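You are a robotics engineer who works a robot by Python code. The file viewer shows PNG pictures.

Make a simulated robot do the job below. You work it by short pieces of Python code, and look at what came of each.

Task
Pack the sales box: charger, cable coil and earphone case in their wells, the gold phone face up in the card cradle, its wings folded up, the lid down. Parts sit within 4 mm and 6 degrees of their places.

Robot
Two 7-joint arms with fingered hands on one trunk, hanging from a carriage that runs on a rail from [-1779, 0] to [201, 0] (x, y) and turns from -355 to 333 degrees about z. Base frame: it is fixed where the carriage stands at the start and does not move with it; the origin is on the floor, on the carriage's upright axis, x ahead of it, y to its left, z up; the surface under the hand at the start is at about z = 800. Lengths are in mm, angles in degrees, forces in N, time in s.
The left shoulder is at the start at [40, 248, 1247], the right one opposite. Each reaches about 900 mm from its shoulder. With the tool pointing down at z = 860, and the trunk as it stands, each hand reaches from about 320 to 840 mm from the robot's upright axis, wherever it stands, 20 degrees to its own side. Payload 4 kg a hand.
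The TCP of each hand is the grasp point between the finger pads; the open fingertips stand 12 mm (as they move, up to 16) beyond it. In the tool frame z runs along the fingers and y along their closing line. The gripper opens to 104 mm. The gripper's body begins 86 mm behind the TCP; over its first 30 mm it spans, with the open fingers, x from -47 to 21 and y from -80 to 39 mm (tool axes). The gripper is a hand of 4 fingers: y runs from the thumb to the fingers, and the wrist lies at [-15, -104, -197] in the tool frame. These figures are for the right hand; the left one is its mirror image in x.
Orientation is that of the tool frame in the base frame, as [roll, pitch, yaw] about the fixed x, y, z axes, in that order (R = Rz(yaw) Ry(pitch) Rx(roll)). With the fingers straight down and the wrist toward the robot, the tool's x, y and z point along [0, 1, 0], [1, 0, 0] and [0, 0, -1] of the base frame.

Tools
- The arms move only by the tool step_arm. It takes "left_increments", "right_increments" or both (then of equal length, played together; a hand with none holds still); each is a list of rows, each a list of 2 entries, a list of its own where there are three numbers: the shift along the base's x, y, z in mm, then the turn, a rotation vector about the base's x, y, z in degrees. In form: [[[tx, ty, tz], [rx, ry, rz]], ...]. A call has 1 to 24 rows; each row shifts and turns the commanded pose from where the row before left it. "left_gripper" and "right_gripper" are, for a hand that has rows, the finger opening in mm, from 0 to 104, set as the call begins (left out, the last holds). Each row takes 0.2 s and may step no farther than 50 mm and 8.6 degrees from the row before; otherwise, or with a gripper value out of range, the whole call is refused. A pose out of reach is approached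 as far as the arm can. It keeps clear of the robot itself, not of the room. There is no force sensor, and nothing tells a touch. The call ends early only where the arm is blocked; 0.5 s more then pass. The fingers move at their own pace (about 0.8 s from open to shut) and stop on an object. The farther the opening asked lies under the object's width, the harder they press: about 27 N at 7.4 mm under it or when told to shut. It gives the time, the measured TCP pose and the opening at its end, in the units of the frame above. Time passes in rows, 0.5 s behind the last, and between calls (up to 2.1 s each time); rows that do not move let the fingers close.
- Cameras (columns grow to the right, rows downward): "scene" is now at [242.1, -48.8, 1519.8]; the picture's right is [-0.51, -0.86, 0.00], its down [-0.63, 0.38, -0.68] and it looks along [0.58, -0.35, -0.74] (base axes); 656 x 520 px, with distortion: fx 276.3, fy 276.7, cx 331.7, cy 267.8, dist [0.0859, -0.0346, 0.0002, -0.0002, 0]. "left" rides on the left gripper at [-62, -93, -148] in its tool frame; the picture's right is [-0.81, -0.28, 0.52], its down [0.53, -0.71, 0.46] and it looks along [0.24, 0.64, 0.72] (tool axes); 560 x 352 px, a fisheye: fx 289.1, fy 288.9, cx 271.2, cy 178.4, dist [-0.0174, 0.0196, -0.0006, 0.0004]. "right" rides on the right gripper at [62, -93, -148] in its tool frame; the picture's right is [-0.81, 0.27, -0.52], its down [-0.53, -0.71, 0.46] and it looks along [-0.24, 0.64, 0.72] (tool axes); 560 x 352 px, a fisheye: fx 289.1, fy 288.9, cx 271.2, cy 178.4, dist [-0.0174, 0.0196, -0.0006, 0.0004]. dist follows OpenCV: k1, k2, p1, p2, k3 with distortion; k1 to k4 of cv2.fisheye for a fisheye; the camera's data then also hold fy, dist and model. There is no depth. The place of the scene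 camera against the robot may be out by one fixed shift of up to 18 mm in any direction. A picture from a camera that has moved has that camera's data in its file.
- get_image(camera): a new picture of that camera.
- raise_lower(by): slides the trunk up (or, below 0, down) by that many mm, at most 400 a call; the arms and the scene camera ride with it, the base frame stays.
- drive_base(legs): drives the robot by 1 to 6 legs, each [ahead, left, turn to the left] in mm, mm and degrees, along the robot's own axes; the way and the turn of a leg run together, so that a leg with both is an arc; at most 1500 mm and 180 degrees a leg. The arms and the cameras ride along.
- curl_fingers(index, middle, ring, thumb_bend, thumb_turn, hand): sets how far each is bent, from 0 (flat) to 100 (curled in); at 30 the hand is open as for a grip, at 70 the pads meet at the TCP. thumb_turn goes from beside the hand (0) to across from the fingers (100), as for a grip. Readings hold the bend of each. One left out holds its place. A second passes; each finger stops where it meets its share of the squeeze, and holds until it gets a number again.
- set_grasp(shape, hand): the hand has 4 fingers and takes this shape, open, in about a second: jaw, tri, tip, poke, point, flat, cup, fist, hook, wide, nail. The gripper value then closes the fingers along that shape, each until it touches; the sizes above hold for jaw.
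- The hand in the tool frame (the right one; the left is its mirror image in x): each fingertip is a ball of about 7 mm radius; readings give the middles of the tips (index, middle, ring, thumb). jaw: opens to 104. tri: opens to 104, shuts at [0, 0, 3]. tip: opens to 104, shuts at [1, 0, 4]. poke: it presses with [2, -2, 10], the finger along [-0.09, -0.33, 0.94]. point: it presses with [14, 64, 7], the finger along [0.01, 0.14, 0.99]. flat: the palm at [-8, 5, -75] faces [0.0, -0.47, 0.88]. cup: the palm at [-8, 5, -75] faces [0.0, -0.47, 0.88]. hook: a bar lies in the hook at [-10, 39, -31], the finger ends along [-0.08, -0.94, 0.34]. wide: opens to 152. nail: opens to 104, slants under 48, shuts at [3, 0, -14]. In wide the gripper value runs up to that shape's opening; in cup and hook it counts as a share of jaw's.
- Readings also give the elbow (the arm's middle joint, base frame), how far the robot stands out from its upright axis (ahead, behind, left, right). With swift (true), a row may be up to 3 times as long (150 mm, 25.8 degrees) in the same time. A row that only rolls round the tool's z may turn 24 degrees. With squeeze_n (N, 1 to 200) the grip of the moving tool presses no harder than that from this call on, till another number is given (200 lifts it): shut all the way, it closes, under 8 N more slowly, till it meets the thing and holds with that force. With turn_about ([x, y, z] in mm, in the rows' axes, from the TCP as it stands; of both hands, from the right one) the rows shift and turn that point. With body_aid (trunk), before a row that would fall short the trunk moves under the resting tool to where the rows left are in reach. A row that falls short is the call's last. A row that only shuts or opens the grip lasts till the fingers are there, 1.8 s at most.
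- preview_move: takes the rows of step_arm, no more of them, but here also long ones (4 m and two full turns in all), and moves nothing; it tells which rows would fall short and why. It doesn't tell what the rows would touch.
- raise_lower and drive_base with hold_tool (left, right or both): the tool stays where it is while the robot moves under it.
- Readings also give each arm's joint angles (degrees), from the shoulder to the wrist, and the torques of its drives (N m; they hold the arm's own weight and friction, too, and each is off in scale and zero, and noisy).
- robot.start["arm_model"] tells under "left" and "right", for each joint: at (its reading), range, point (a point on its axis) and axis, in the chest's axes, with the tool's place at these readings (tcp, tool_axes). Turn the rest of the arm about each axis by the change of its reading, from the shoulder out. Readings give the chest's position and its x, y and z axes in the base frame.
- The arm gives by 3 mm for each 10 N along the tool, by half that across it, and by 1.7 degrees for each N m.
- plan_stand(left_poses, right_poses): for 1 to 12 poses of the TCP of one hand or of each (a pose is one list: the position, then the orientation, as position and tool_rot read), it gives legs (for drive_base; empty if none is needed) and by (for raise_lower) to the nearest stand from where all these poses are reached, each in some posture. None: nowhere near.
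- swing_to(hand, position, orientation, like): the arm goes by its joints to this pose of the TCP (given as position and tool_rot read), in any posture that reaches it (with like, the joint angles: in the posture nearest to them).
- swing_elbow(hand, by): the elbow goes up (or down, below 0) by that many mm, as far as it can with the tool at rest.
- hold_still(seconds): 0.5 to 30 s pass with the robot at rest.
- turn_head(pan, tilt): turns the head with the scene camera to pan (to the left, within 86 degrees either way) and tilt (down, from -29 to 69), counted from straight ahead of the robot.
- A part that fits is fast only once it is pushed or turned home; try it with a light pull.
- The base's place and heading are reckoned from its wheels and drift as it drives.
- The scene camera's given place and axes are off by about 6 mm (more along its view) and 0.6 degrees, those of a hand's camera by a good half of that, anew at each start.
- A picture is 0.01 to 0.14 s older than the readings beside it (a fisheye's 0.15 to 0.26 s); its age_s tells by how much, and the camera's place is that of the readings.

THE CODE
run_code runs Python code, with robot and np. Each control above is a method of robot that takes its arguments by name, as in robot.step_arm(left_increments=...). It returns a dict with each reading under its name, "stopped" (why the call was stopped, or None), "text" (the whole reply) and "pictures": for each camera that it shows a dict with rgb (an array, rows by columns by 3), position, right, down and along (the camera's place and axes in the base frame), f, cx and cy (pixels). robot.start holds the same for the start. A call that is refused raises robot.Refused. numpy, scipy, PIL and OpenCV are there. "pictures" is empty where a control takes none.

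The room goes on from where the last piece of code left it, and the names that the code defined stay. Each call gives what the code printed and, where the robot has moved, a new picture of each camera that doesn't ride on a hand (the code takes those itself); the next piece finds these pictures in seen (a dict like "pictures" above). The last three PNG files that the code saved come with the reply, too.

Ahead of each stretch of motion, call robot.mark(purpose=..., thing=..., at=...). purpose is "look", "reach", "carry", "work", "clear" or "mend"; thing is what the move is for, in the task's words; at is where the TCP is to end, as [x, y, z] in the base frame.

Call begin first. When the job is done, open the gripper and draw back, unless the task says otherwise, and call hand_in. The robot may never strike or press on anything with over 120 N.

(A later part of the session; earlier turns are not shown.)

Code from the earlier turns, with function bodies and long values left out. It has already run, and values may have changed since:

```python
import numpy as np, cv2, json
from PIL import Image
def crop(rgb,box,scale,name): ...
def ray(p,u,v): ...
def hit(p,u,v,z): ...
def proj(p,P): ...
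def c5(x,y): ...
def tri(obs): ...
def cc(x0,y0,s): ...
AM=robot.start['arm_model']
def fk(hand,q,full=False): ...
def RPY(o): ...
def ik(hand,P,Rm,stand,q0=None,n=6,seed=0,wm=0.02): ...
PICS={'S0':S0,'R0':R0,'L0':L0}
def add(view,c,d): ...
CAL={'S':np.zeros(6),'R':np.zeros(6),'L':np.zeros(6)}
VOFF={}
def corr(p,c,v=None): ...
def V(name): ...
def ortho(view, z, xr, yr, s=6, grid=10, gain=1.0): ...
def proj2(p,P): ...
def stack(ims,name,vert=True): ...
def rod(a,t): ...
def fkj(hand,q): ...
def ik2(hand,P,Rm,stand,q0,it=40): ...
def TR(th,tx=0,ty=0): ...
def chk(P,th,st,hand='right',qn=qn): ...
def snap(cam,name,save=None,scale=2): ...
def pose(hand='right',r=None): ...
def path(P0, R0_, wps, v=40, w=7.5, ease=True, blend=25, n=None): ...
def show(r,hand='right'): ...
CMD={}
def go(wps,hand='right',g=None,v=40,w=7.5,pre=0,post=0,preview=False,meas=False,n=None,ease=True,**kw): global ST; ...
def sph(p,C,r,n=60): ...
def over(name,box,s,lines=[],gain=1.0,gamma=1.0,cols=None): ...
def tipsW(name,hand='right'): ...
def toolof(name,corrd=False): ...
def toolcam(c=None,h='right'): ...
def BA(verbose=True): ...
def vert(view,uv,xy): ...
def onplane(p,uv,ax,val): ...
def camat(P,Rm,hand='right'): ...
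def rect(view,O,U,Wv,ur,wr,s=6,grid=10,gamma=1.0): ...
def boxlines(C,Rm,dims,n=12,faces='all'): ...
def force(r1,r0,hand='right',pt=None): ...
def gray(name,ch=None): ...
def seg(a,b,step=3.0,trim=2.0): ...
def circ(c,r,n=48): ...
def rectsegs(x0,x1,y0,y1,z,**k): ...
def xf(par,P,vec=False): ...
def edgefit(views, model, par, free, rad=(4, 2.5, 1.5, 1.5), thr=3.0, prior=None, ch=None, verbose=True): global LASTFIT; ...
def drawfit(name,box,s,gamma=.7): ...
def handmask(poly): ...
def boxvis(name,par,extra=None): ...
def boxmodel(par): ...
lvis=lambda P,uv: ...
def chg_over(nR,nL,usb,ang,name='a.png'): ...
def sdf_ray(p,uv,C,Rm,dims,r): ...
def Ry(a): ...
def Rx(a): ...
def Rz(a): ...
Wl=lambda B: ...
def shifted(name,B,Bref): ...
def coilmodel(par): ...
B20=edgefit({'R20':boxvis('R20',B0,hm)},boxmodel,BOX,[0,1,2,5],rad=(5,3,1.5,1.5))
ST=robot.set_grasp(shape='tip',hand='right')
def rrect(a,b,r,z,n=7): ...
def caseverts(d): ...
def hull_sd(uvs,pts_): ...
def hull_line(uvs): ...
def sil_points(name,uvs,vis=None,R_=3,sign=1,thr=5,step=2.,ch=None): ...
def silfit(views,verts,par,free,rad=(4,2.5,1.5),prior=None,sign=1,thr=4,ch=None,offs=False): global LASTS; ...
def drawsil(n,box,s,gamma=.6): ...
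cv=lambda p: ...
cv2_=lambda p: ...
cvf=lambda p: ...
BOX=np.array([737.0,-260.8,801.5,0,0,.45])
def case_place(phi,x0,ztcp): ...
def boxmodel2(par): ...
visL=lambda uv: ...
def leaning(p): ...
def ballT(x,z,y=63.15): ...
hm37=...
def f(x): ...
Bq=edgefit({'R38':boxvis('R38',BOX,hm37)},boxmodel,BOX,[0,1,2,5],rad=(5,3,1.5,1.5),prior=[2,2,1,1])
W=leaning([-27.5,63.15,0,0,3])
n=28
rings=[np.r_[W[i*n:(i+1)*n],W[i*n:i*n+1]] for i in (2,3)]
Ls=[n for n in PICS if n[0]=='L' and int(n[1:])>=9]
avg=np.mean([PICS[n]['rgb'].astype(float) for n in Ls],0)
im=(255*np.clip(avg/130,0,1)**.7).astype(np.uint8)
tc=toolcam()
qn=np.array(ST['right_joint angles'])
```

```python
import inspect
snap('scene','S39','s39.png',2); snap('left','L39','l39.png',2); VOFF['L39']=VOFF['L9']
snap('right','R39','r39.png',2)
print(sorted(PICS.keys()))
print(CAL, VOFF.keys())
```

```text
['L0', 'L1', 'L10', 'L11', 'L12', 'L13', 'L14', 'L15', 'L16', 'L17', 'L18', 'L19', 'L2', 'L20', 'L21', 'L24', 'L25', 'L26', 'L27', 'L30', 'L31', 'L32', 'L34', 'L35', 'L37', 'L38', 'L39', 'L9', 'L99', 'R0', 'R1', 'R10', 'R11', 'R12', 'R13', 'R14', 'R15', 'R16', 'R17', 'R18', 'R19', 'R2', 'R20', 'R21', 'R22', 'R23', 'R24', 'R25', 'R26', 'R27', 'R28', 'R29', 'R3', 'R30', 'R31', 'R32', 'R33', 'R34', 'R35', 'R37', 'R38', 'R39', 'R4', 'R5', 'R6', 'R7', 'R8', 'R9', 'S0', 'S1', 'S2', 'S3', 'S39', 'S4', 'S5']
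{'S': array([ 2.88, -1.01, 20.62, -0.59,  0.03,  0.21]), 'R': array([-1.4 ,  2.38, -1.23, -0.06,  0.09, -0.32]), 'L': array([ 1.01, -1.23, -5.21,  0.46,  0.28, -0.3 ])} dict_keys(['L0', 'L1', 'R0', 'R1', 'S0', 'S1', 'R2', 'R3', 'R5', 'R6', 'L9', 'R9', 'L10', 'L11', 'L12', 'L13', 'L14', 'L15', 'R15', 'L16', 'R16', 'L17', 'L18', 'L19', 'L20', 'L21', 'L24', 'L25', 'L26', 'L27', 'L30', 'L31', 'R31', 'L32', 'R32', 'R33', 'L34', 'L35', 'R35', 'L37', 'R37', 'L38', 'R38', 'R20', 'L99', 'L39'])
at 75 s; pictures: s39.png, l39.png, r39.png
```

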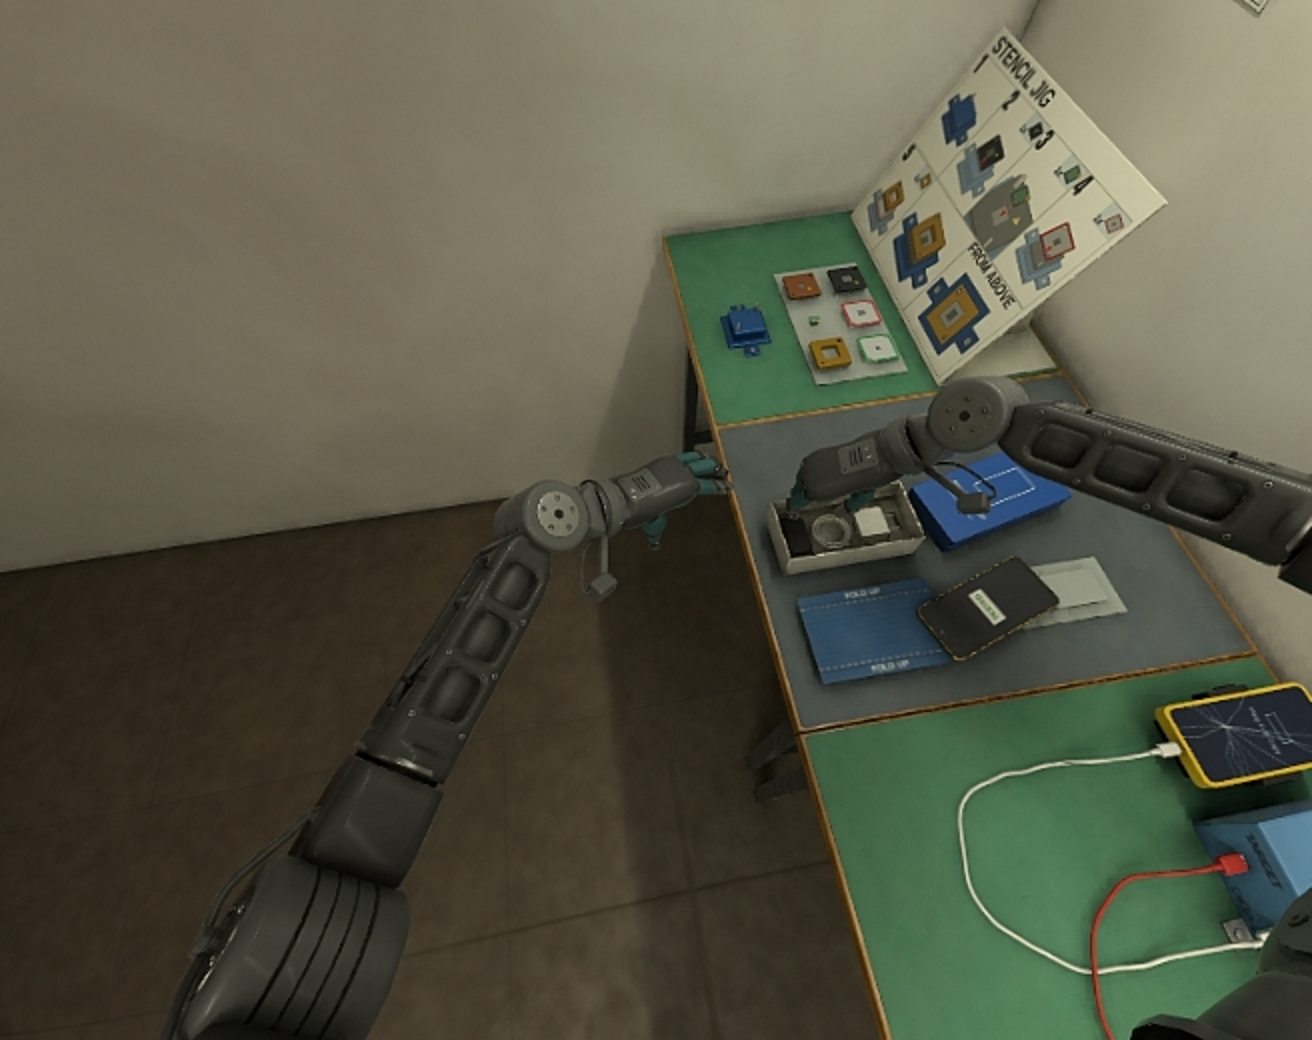

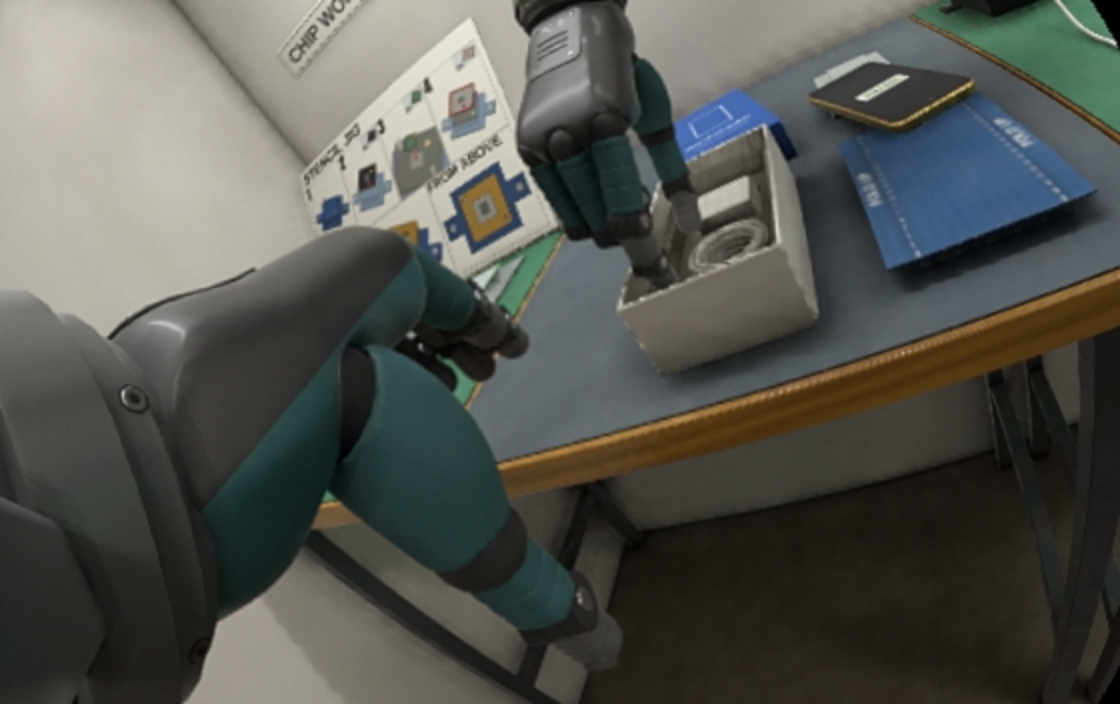

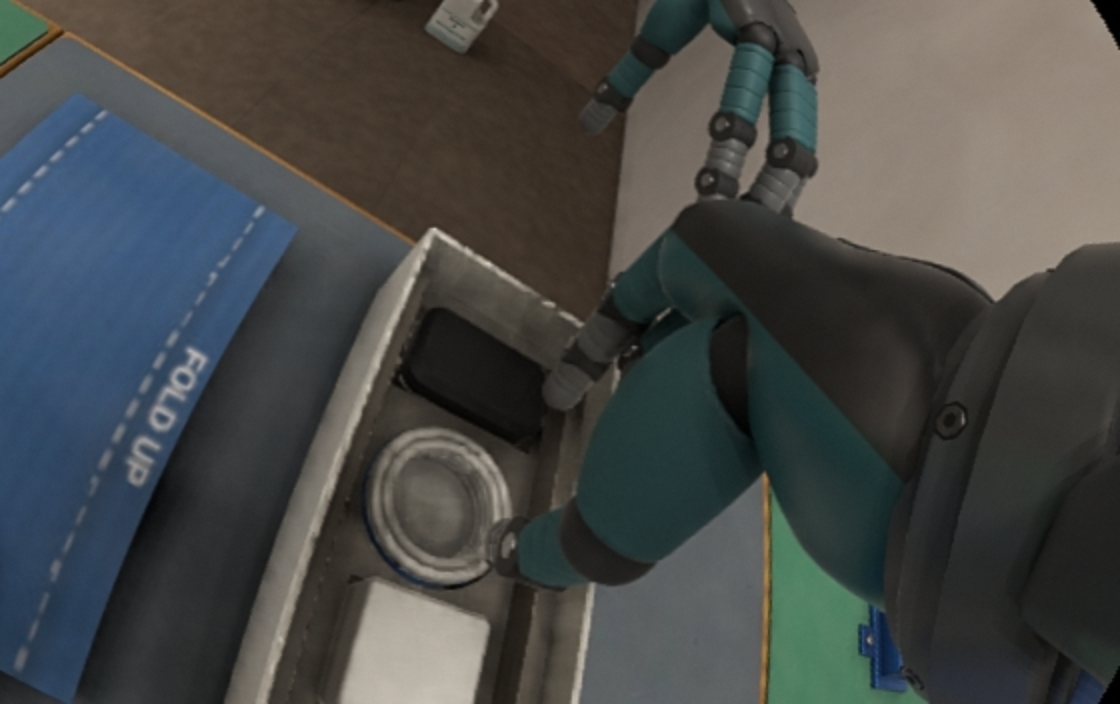

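```python
qR=ST['right_joint angles']; qL=ST['left_joint angles']
poses={'phone':((603,-398,822),TR(17.5)),'phoneUp':((603,-398,870),TR(17.5)),'card':((601.5,-260.5,815),TR(0)),'cardUp':((601.5,-260.5,880),TR(0)),
'box':((737,-261,850),TR(0)),'boxUp':((737,-261,890),TR(0)),'lid':((752,-468,822),TR(12)),'lidUp':((752,-468,890),TR(12))}
for st in [(198.6,20,1247),(198.6,20,1307),(198.6,20,1337),(198.6,20,1367),(198.6,0,1247),(198.6,0,1297)]:
    print(st)
    for k,(P,R_) in poses.items():
        e,m,q,el=ik2('right',P,R_,st,qR,it=80); print('  ',k,round(e,1),round(m,1),q.round(0),el.round(0))
    e,m,q,el=ik2('left',*CMD['left'],st,qL,it=80); print('   left',round(e,1),round(m,1),q.round(0),el.round(0))
print(AM['right']['range'])
print(V('L39')['position'])
```

```text
(198.6, 20, 1247)
   phone 0.0 19.5 [ -6. 116. -69. 124. 122.  28. -23.] [ 446. -497. 1363.]
   phoneUp 0.0 14.1 [ -1. 125. -72. 130. 118.  25. -16.] [ 428. -481. 1409.]
   card 58.7 0.0 [-25. 101. -37. 139. 164.  55. -60.] [ 469. -509. 1276.]
   cardUp 58.9 0.0 [-37. 136. -27. 144. 164.  54. -26.] [ 548. -389. 1408.]
   box 0.0 20.4 [  6.  91. -42. 124.  25. -48.  86.] [ 455. -517. 1235.]
   boxUp 0.0 16.4 [ 12.  97. -44. 128.  31. -48.  85.] [ 450. -519. 1267.]
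   lid 0.0 45.9 [-20.  30.  43.  97.  51. -66. -26.] [ 314. -412.  984.]
   lidUp 0.0 36.9 [ 37. 110. -78. 104.  99. -11.   1.] [ 387. -531. 1317.]
   left 0.0 16.6 [ 50.  -6. -66.  52.  92. -40. -60.] [ 411.  273. 1052.]
(198.6, 20, 1307)
   phone 0.0 27.7 [ -7. 105. -68. 116. 124.  28. -29.] [ 448. -515. 1360.]
   phoneUp 0.0 21.1 [ -6. 114. -69. 123. 123.  28. -24.] [ 448. -502. 1410.]
   card 85.1 0.0 [-66. 113.   0. 130. 164.  59. -41.] [ 543. -457. 1330.]
   cardUp 58.9 0.0 [-28. 103. -33. 140. 164.  55. -58.] [ 477. -503. 1347.]
   box 0.0 27.7 [-25.  63.  -6. 116.  19. -52.  63.] [ 387. -503. 1159.]
   boxUp 0.0 22.6 [  0.  88. -38. 121.  22. -48.  86.] [ 455. -515. 1276.]
   lid 0.0 44.6 [-21.  31.  37.  90.  54. -56. -29.] [ 312. -416. 1047.]
   lidUp 0.0 45.7 [-20.  30.  44.  98.  51. -67. -26.] [ 314. -414. 1045.]
   left 0.0 10.3 [ 47. -13. -62.  37.  97. -40. -76.] [ 407.  236. 1105.]
(198.6, 20, 1337)
   phone 0.0 32.4 [ -7.  99. -68. 112. 124.  27. -31.] [ 446. -520. 1358.]
   phoneUp 0.0 25.1 [ -7. 108. -68. 119. 124.  28. -27.] [ 449. -511. 1409.]
   card 0.0 20.2 [-15.  81. -49. 124. -13. -52. 110.] [ 430. -517. 1261.]
   cardUp 49.8 0.0 [-13.  93. -49. 135. 164.  55. -66.] [ 450. -519. 1329.]
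   box 0.0 31.9 [-24.  51.  -3. 112.  16. -52.  51.] [ 355. -474. 1136.]
   boxUp 0.0 26.3 [-18.  77. -18. 118.  19. -49.  78.] [ 431. -514. 1252.]
   lid 0.2 58.0 [ -4.  89. -51.  85. 100.   2.  -4.] [ 448. -518. 1306.]
   lidUp 0.0 45.9 [-20.  29.  42.  95.  51. -63. -28.] [ 313. -410. 1072.]
   left 0.0 3.9 [ 47. -19. -56.  23. 100. -42. -89.] [ 413.  204. 1147.]
(198.6, 20, 1367)
   phone 0.0 37.4 [ -7.  93. -68. 107. 123.  27. -32.] [ 442. -522. 1357.]
   phoneUp 0.0 29.6 [ -7. 102. -68. 114. 124.  28. -30.] [ 447. -517. 1407.]
   card 0.0 22.1 [-44.  22.   8. 118.   1. -43.  35.] [ 188. -399. 1130.]
   cardUp 69.9 0.0 [-66. 111.   0. 130. 164.  58. -43.] [ 535. -465. 1386.]
   box 0.0 36.5 [-22.  44.  -3. 107.  13. -50.  46.] [ 340. -451. 1138.]
   boxUp 0.0 30.4 [-24.  55.  -4. 114.  17. -53.  55.] [ 364. -485. 1182.]
   lid 0.2 44.7 [-21.  80. -29.  80.  97.  -2. -10.] [ 430. -518. 1292.]
   lidUp 0.0 45.1 [-21.  30.  38.  91.  53. -58. -29.] [ 313. -413. 1105.]
   left 60.4 1.4 [ 44. -22. -46.  19.  93. -42. -95.] [ 424.  192. 1198.]
(198.6, 0, 1247)
   phone 0.0 26.4 [ -1.  92. -40. 118.  40. -20.  41.] [ 262. -573. 1237.]
   phoneUp 0.0 14.9 [-38. 132. -20. 123. 134.  19. -22.] [ 390. -496. 1396.]
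   card 0.0 15.6 [ -8.  57. -28. 128.  13. -62.  54.] [ 240. -513. 1057.]
   cardUp 0.0 7.8 [  1.  67. -30. 136.  22. -67.  60.] [ 267. -542. 1108.]
   box 0.0 34.9 [ 20.  48. -36. 109.  26. -66.  43.] [ 342. -476. 1039.]
   boxUp 0.0 31.2 [ 27.  53. -40. 113.  31. -69.  46.] [ 355. -494. 1067.]
   lid 0.0 58.3 [ 15.  62. -26.  86.  66. -43.  -5.] [ 309. -528. 1094.]
   lidUp 0.0 51.6 [ 17.  68. -25.  92.  69. -48.  -1.] [ 305. -544. 1128.]
   left 0.0 43.0 [ 39.  20. -55.  80.  75. -37. -39.] [ 450.  336. 1015.]
(198.6, 0, 1297)
   phone 0.0 32.8 [ -9.  82. -33. 111.  39. -21.  34.] [ 254. -567. 1231.]
   phoneUp 0.0 26.6 [ -1.  91. -40. 117.  40. -20.  41.] [ 262. -573. 1285.]
   card 0.0 22.7 [-12.  49. -26. 121.   8. -57.  49.] [ 219. -484. 1073.]
   cardUp 0.0 13.6 [ -6.  59. -28. 130.  15. -64.  56.] [ 246. -521. 1118.]
   box 0.0 40.5 [ 14.  42. -33. 104.  21. -62.  39.] [ 327. -452. 1058.]
   boxUp 0.0 35.9 [ 19.  47. -36. 108.  25. -65.  42.] [ 339. -472. 1082.]
   lid 0.0 64.9 [ 15.  56. -27.  79.  65. -40. -10.] [ 314. -510. 1118.]
   lidUp 0.0 56.3 [ 16.  63. -26.  88.  67. -44.  -4.] [ 307. -533. 1154.]
   left 0.0 39.5 [ 35.  16. -53.  72.  79. -35. -50.] [ 438.  317. 1049.]
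[[-66.0, 170.0], [-23.0, 147.0], [-147.0, 147.0], [2.0, 144.0], [-164.0, 164.0], [-115.0, 115.0], [-172.0, 172.0]]
[654.1   49.17 959.59]
at 75 s; pictures: none, as the robot has not moved
```

```python
robot.mark(purpose='clear',thing='earphone case',at=[758,-227,891])
r=robot.raise_lower(by=50,hold_tool='left'); ST=r; show(r); show(r,'left')
```

```text
t 76.6 stopped None P [758.2, -228.0, 891.0] R [179.0, 6.0, 171.9] open 47.4 
 tips [[-0.2, 29.9, 3.9], [-9.3, -3.4, -47.7], [-25.1, -6.5, -54.9], [-0.1, -30.8, 3.9]] bend [52.0, 93.0, 95.0, 51.0, 100.0] 
 q [-5.4, 73.1, -14.3, 100.7, 101.1, -47.8, -65.3] tq [6.62, 13.81, 9.09, 3.35, 0.45, 0.43, 0.06] elbow [447.3, -501.5, 1189.9] chest [200.1, -0.7, 1295.1]
t 76.6 stopped None P [774.8, -59.2, 859.4] R [155.9, 0.1, 24.1] open 103.9 
 tips [[-6.1, 58.1, 2.7], [10.4, 59.3, 4.0], [28.1, 60.6, -0.7], [-0.1, -58.9, 1.0]] bend [30.0, 30.0, 30.0, 30.0, 97.0] 
 q [45.7, -11.9, -58.7, 41.2, 91.3, -41.3, -72.3] tq [17.99, -7.48, 2.79, 7.75, 0.48, 0.22, -0.03] elbow [403.3, 236.4, 1091.1] chest [200.1, -0.7, 1295.1]
at 77 s; pictures: scene
```

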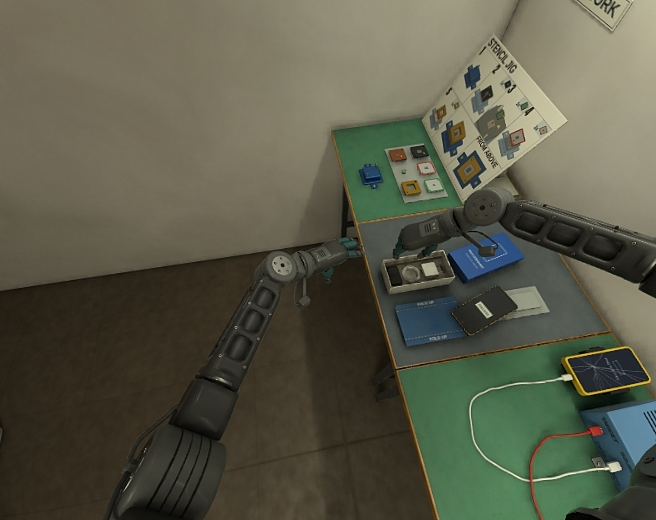

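```python
snap('right','R40'); snap('left','L40'); snap('scene','S40')
robot.mark(purpose='reach',thing='gold phone',at=[603,-398,822])
r=robot.drive_base(legs=[[0,0,-20]],hold_tool='left'); ST=r; show(r); show(r,'left'); print(r['robot x, y, heading'],r['chest axes'])
snap('right','R41','r41.png'); snap('left','L41','l41.png'); snap('scene','S41')
```

```text
t 80.0 stopped None P [644.1, -407.4, 891.0] R [179.0, 5.9, 151.6] open 47.4 
 tips [[-0.2, 29.9, 3.9], [-9.3, -3.4, -47.7], [-25.1, -6.5, -54.9], [-0.1, -30.8, 3.9]] bend [52.0, 93.0, 95.0, 51.0, 100.0] 
 q [-5.4, 72.9, -14.4, 100.6, 101.1, -47.8, -65.5] tq [7.27, 13.53, 8.55, 3.35, 0.3, 0.43, 0.05] elbow [253.3, -553.2, 1191.6] chest [198.6, -0.6, 1296.3]
t 80.0 stopped None P [775.2, -62.5, 859.6] R [156.0, 0.0, 23.8] open 103.9 
 tips [[-6.1, 58.1, 2.7], [10.4, 59.3, 4.0], [28.1, 60.6, -0.7], [-0.1, -58.9, 1.0]] bend [30.0, 30.0, 30.0, 30.0, 97.0] 
 q [37.2, 17.8, -55.7, 72.5, 81.4, -33.0, -49.2] tq [16.87, -2.13, 5.14, 7.31, 0.47, 0.42, -0.08] elbow [447.4, 319.7, 1055.8] chest [198.6, -0.6, 1296.3]
[201.2, 0.1, -0.3] [[1.0, -0.0065, -0.0001], [0.0065, 1.0, 0.0], [0.0001, 0.0, 1.0]]
at 80 s; pictures: scene, r41.png, l41.png
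```

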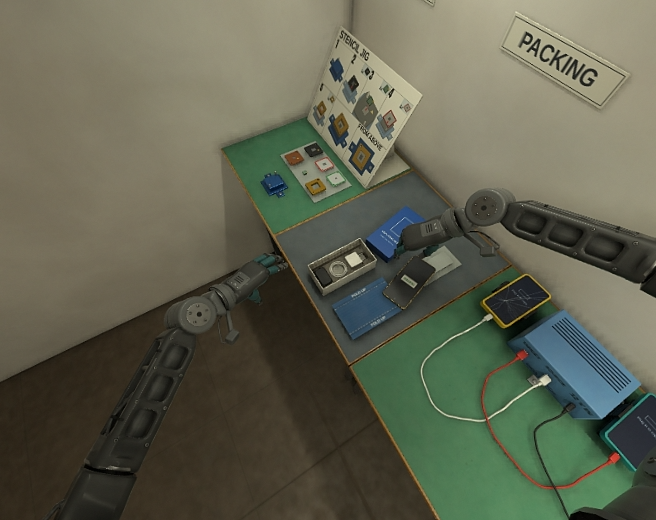

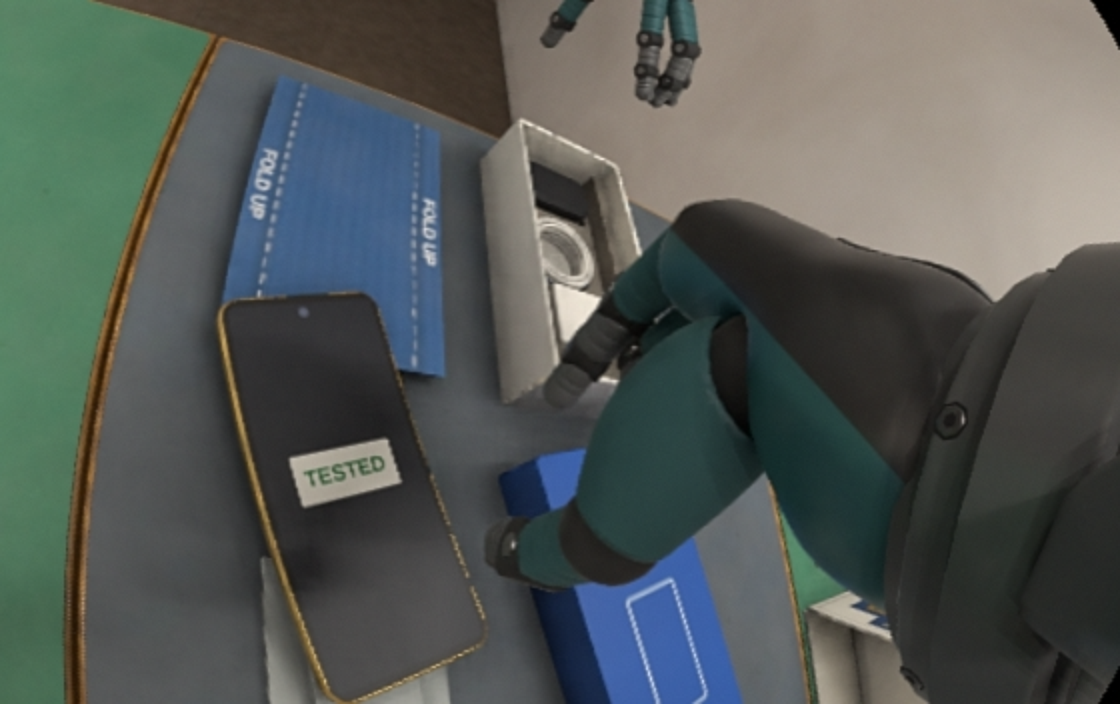

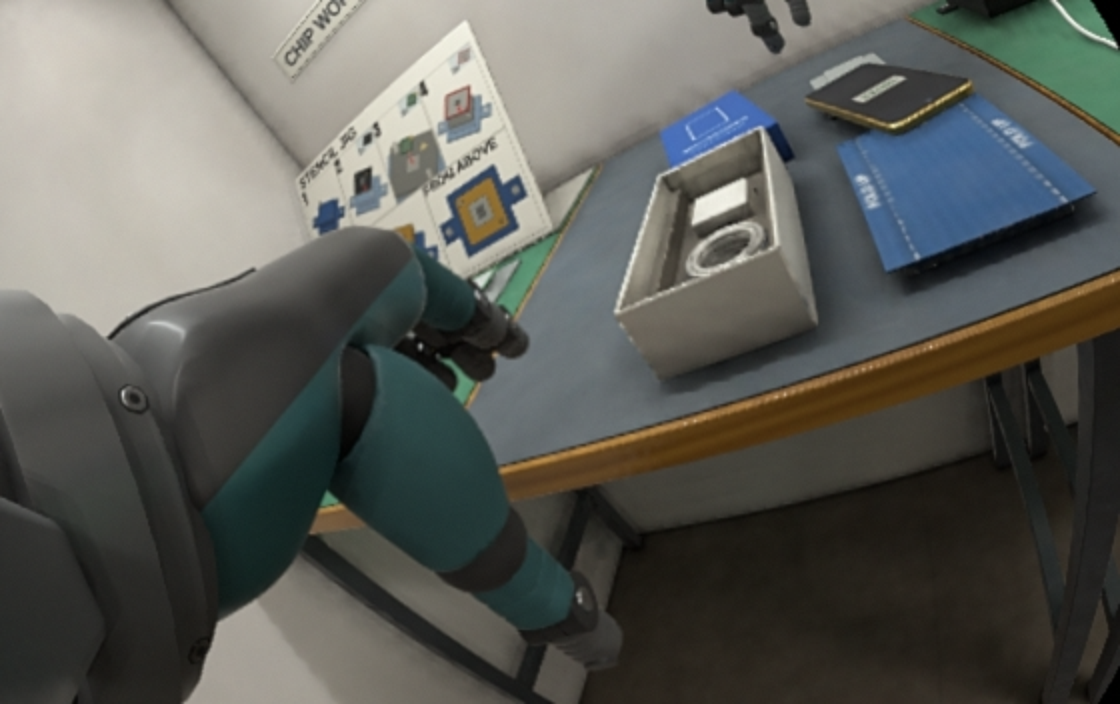

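```python
CMD['right']=pose('right'); CMD['left']=pose('left')
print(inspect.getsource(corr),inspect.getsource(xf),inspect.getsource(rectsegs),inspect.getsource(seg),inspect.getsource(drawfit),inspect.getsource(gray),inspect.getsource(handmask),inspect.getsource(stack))
print(VOFF['L9'])
a=ortho('R41',814,(530,680),(-360,-160),s=5); b=ortho('R41',823,(530,680),(-500,-300),s=5)
stack([a,b],'o41.png',True)
c=ortho('L41',814,(530,680),(-360,-160),s=5); c.save('o41l.png')
```

```text
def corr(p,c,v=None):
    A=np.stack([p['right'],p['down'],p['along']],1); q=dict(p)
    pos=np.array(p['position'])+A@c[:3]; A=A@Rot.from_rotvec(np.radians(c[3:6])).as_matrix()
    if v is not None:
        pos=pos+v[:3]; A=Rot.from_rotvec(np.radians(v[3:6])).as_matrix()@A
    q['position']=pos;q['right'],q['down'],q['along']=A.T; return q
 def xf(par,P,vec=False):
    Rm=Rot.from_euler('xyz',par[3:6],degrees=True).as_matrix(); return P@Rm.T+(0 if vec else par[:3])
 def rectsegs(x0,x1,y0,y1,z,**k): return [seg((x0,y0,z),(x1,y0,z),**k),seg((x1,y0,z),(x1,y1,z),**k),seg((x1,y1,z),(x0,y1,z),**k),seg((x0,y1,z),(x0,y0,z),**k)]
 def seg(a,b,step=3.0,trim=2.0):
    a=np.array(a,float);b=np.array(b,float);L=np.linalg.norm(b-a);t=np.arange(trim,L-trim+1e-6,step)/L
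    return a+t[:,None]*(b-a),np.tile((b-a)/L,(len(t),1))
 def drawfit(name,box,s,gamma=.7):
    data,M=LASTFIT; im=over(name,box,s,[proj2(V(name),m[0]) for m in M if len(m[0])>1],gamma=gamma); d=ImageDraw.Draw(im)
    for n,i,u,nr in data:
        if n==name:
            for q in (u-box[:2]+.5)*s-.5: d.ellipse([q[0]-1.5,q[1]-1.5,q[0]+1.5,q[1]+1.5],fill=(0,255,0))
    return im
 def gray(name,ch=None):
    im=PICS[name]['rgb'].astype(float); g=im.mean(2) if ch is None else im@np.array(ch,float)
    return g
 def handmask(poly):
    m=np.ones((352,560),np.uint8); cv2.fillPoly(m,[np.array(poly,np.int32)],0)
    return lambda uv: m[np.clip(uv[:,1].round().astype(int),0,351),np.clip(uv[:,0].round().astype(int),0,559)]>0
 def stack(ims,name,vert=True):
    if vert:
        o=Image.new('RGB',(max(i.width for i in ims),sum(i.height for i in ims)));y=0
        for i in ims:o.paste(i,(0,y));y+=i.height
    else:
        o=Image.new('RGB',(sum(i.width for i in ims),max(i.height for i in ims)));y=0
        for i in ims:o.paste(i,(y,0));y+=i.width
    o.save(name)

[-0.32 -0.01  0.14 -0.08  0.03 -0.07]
at 80 s; pictures: o41.png, o41l.png
```

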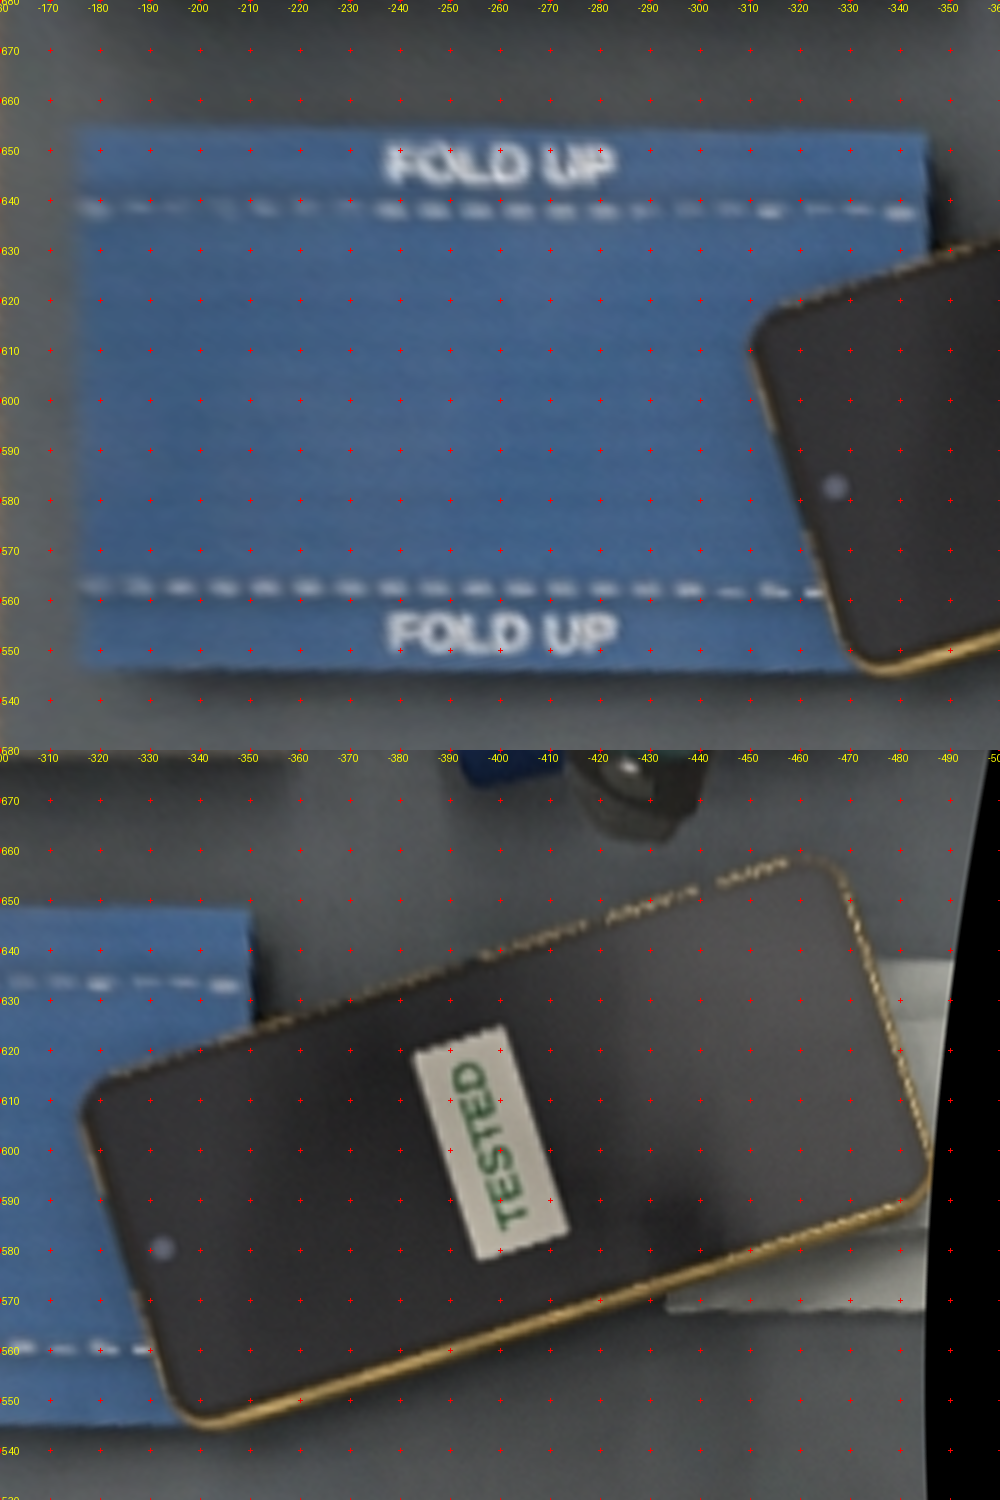

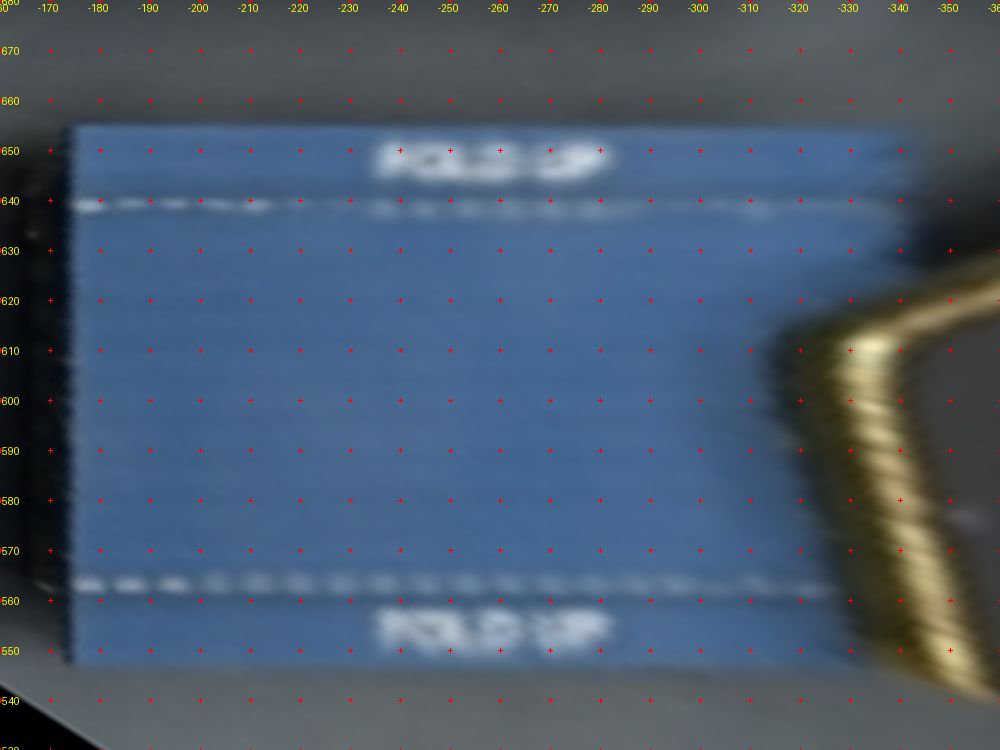

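```python
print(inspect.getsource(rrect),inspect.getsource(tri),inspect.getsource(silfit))
a=over('R41',(100,135,260,352),5,gamma=.7); b=over('L41',(395,15,500,80),10,gamma=.7)
a.save('a41.png'); b.save('b41.png')
```

```text
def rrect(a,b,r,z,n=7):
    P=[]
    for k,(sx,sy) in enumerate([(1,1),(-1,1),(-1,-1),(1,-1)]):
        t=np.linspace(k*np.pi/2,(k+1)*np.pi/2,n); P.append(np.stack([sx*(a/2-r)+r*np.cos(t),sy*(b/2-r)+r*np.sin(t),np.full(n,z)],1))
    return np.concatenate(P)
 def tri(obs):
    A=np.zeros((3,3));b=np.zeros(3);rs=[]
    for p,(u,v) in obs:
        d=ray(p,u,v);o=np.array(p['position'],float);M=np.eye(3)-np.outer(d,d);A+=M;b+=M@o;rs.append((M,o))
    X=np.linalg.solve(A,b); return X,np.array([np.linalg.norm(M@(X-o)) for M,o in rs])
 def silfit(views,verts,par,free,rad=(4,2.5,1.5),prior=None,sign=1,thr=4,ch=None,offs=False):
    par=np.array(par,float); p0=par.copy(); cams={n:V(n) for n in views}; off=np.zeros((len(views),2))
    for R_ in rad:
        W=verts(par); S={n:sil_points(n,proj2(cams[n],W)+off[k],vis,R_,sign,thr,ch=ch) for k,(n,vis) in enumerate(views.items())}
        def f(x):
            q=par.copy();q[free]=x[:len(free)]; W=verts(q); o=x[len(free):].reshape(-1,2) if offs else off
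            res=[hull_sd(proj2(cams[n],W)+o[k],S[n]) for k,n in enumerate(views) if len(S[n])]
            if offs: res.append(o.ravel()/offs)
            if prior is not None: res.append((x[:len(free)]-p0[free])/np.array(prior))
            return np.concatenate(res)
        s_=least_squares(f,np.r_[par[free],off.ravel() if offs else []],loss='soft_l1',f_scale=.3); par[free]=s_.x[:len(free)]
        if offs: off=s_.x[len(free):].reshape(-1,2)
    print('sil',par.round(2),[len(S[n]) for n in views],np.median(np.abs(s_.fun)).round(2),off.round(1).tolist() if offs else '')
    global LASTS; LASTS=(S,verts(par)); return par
at 80 s; pictures: a41.png, b41.png
```

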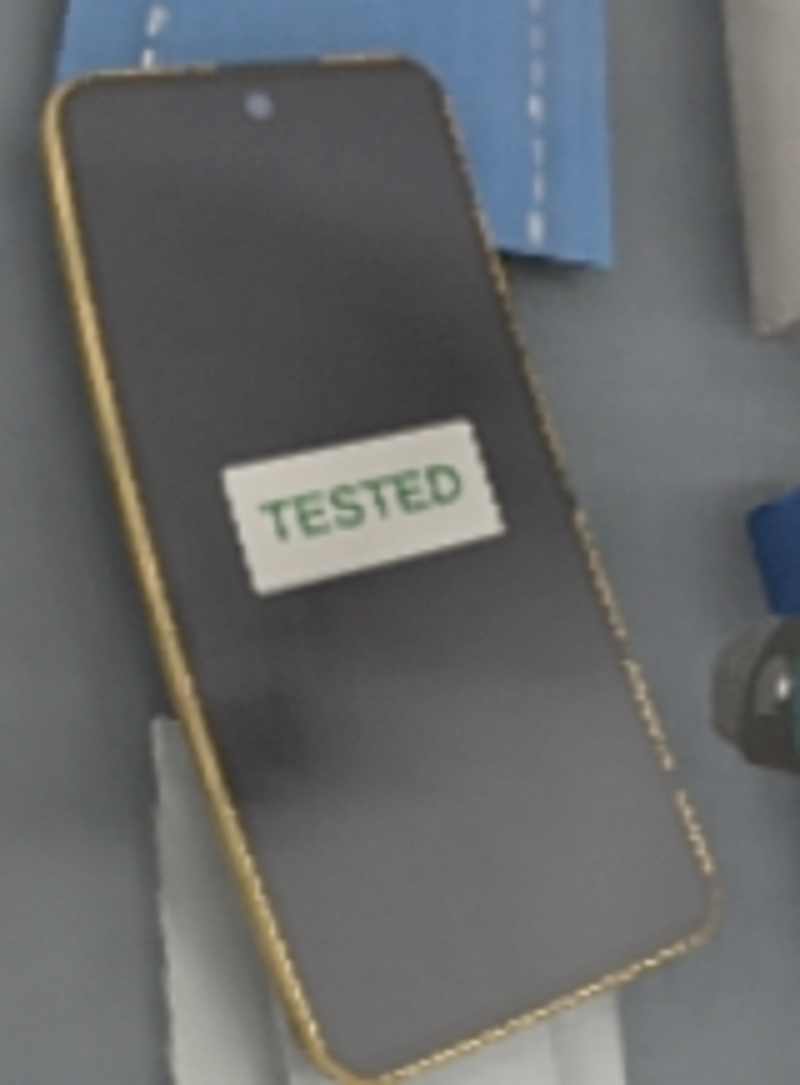

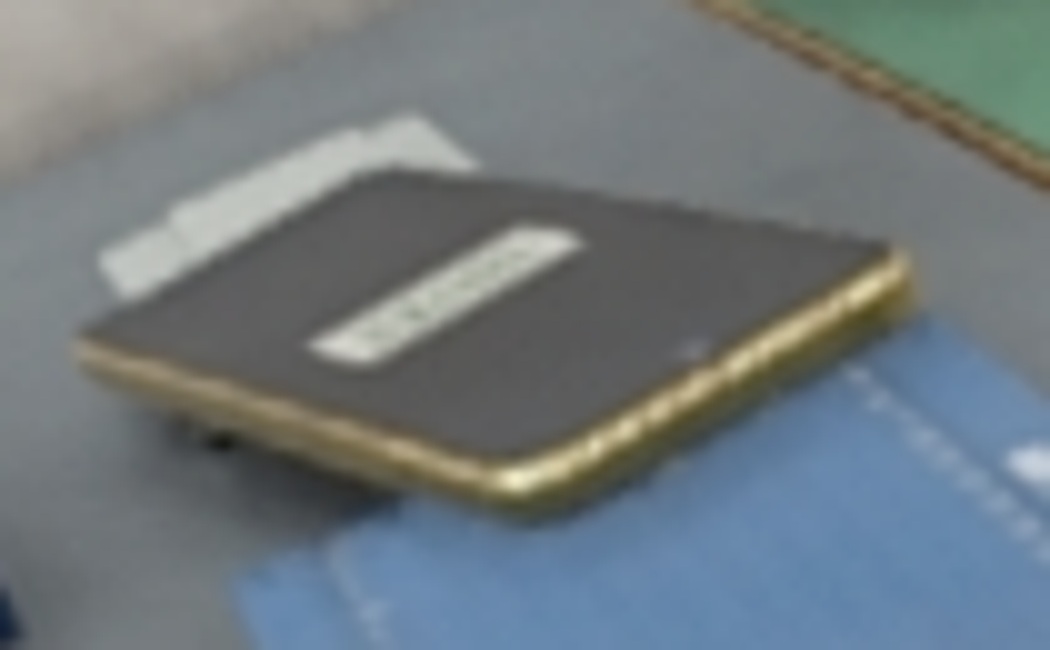

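```python
cR=cc(100,135,5); cL=cc(395,15,10)
VR=V('R41'); VL=V('L41')
prs={'lab_mx_py':((222,467),(585,241)),'lab_px_py':((470,419),(368,367)),'lab_px_my':((507,533),(307,347)),'lab_mx_my':((260,597),(528,224)),'hole':((259,105),(695,349))}
for k,(a,b) in prs.items():
    X,res=tri([(VR,cR(*a)),(VL,cL(*b))]); print(k,X.round(1),res.round(1))
def phonemodel(par):
    a,b,r=par[6],par[7],8.0; la,lb=par[8],par[9]
    M=[(p,t,'e') for p,t in rectsegs(-a/2,a/2,-b/2,b/2,0,trim=9)]
    M+=[(p+[0,par[10],0],t,'e') for p,t in rectsegs(-la/2,la/2,-lb/2,lb/2,0,trim=2)]
    return [(xf(par,p),xf(par,t,True),k) for p,t,k in M]
def phonemodel(par):
    a,b=par[6],par[7]; la,lb=par[8],par[9]
    def ln(p0,p1,n):
        p0=np.array(p0,float);p1=np.array(p1,float); t=np.linspace(0,1,n)[:,None]; d=(p1-p0)/np.linalg.norm(p1-p0); return p0+t*(p1-p0),np.tile(d,(n,1))
    e=9; o=par[10]
    M=[ln((-a/2+e,-b/2,0),(a/2-e,-b/2,0),16),ln((a/2,-b/2+e,0),(a/2,b/2-e,0),36),ln((a/2-e,b/2,0),(-a/2+e,b/2,0),16),ln((-a/2,b/2-e,0),(-a/2,-b/2+e,0),36)]
    M=[(p,t,'+') for p,t in M]
    e=2
    M+=[(p,t,'-') for p,t in [ln((-la/2+e,o-lb/2,0),(la/2-e,o-lb/2,0),14),ln((la/2,o-lb/2+e,0),(la/2,o+lb/2-e,0),7),ln((la/2-e,o+lb/2,0),(-la/2+e,o+lb/2,0),14),ln((-la/2,o+lb/2-e,0),(-la/2,o-lb/2+e,0),7)]]
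    return [(xf(par,p),xf(par,-t,True),k) for p,t,k in M]
allv=lambda P,uv:np.ones(len(P),bool)
PH=[601.7,-398.5,823,0,0,17.3,71,157,43.5,19,0]
PH=edgefit({'R41':allv,'L41':allv},phonemodel,PH,list(range(11)),rad=(2.5,1.5,1.0),ch=(1,0,0))
stack([drawfit('R41',(100,135,260,352),4),drawfit('L41',(395,15,500,80),8)],'f41.png',False)
```

```text
lab_mx_py [ 578.2 -394.7  821.4] [0. 0.]
lab_px_py [ 620.  -381.5  821.1] [0.3 0.3]
lab_px_my [ 625.9 -400.6  821.6] [0.1 0.1]
lab_mx_my [ 583.4 -414.   821.7] [0.8 0.8]
hole [ 580.5 -331.8  822. ] [0.1 0.1]
fit [ 602.58 -400.83  821.4     0.28    0.15   17.71   71.65  159.62   43.89   19.42    3.19] n [143, 146] med 0.1
at 80 s; pictures: f41.png
```

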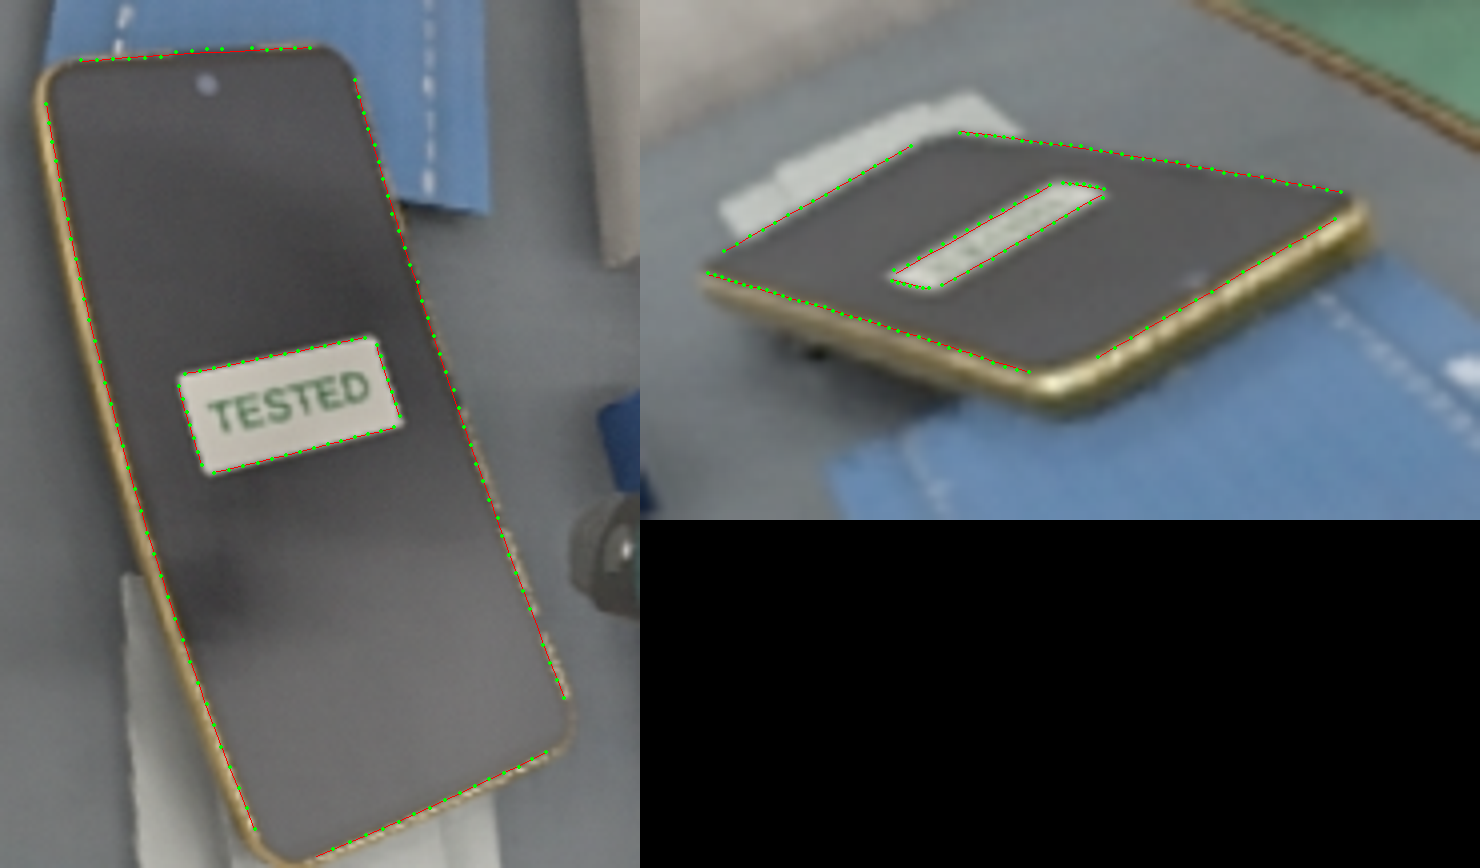

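```python
def ln(p0,p1,n):
    p0=np.array(p0,float);p1=np.array(p1,float); t=np.linspace(0,1,n)[:,None]; d=(p1-p0)/np.linalg.norm(p1-p0); return p0+t*(p1-p0),np.tile(d,(n,1))
def cardmodel(par):
    a,b=par[6],par[7]; e=3
    M=[(p,t,'-') for p,t in [ln((-a/2+e,-b/2,0),(a/2-e,-b/2,0),24),ln((a/2,-b/2+e,0),(a/2,b/2-e,0),40),ln((a/2-e,b/2,0),(-a/2+e,b/2,0),24),ln((-a/2,b/2-e,0),(-a/2,-b/2+e,0),40)]]
    return [(xf(par,p),xf(par,-t,True),k) for p,t,k in M]
cv_=lambda P,uv:(P[:,1]>-305)|(P[:,0]>636)
CARD=edgefit({'R41':cv_,'L41':cv_},cardmodel,[600.5,-260.3,813.5,0,0,-.3,107.5,169.4],[0,1,2,5,6,7],rad=(2.5,1.5,1.2),ch=(-1,0,1))
r=go([((602.6,-400.8,848),TR(17.7))],preview=True)
```

```text
fit [ 600.33 -260.13  813.49    0.      0.     -0.26  108.86  170.02] n [99, 99] med 0.1
8 every row is in reach
right fingertips at the last pose, as now bent (base frame): [[631.0, -392.0, 844.0], [601.0, -411.0, 897.0], [603.0, -427.0, 904.0], [572.0, -411.0, 845.0]]
at 80 s; pictures: scene
```

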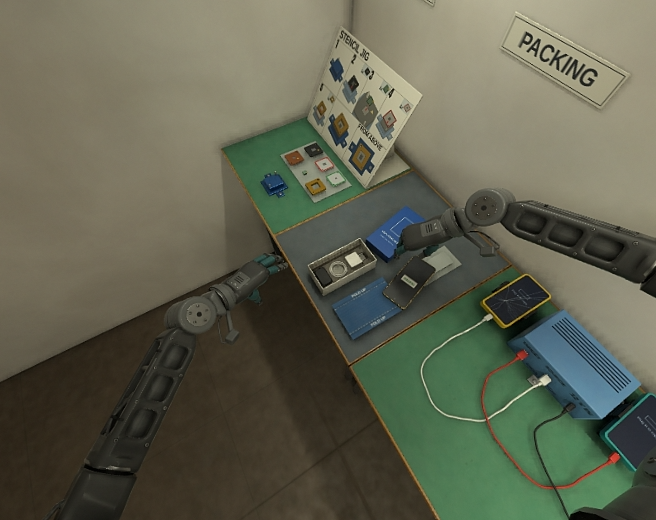

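```python
robot.mark(purpose='reach',thing='gold phone',at=[603,-400,822])
r=robot.set_grasp(shape='tri',hand='right'); ST=r; show(r)
Rp=TR(17.7); P=np.array([602.6,-400.8,848])+Rp@np.array([0,1.5,0])
r=go([(P,Rp)],g=90,post=2,squeeze_n=15)
snap('right','R42','r42.png'); snap('left','L42','l42.png')
```

```text
t 80.8 stopped None P [644.5, -407.1, 891.0] R [179.0, 5.9, 151.6] open 99.2 
 tips [[9.2, 59.6, 2.4], [-9.5, 53.8, 4.7], [-25.1, -6.5, -54.9], [-0.3, -59.7, 1.8]] bend [31.0, 34.0, 95.0, 30.0, 97.0] 
 q [-5.3, 72.9, -14.4, 100.6, 101.0, -47.8, -65.4] tq [6.68, 13.37, 8.73, 3.18, 0.45, 0.45, 0.02] elbow [253.3, -553.2, 1191.6] chest [198.7, -0.5, 1296.3]
t 83.0 stopped None P [603.4, -400.8, 848.6] R [179.9, 0.0, 108.0] open 88.7 
 tips [[9.1, 51.2, 3.4], [-8.6, 51.9, 4.3], [-25.1, -6.5, -54.9], [-0.4, -53.0, 2.8]] bend [35.0, 35.0, 95.0, 36.0, 98.0] 
 q [-29.3, 79.4, -7.6, 114.1, 48.5, -25.4, 22.2] tq [5.46, 11.69, 7.34, 3.24, -0.01, 0.72, -0.03] elbow [230.3, -566.9, 1226.6] chest [198.7, -0.6, 1296.3]
at 83 s; pictures: scene, r42.png, l42.png
```

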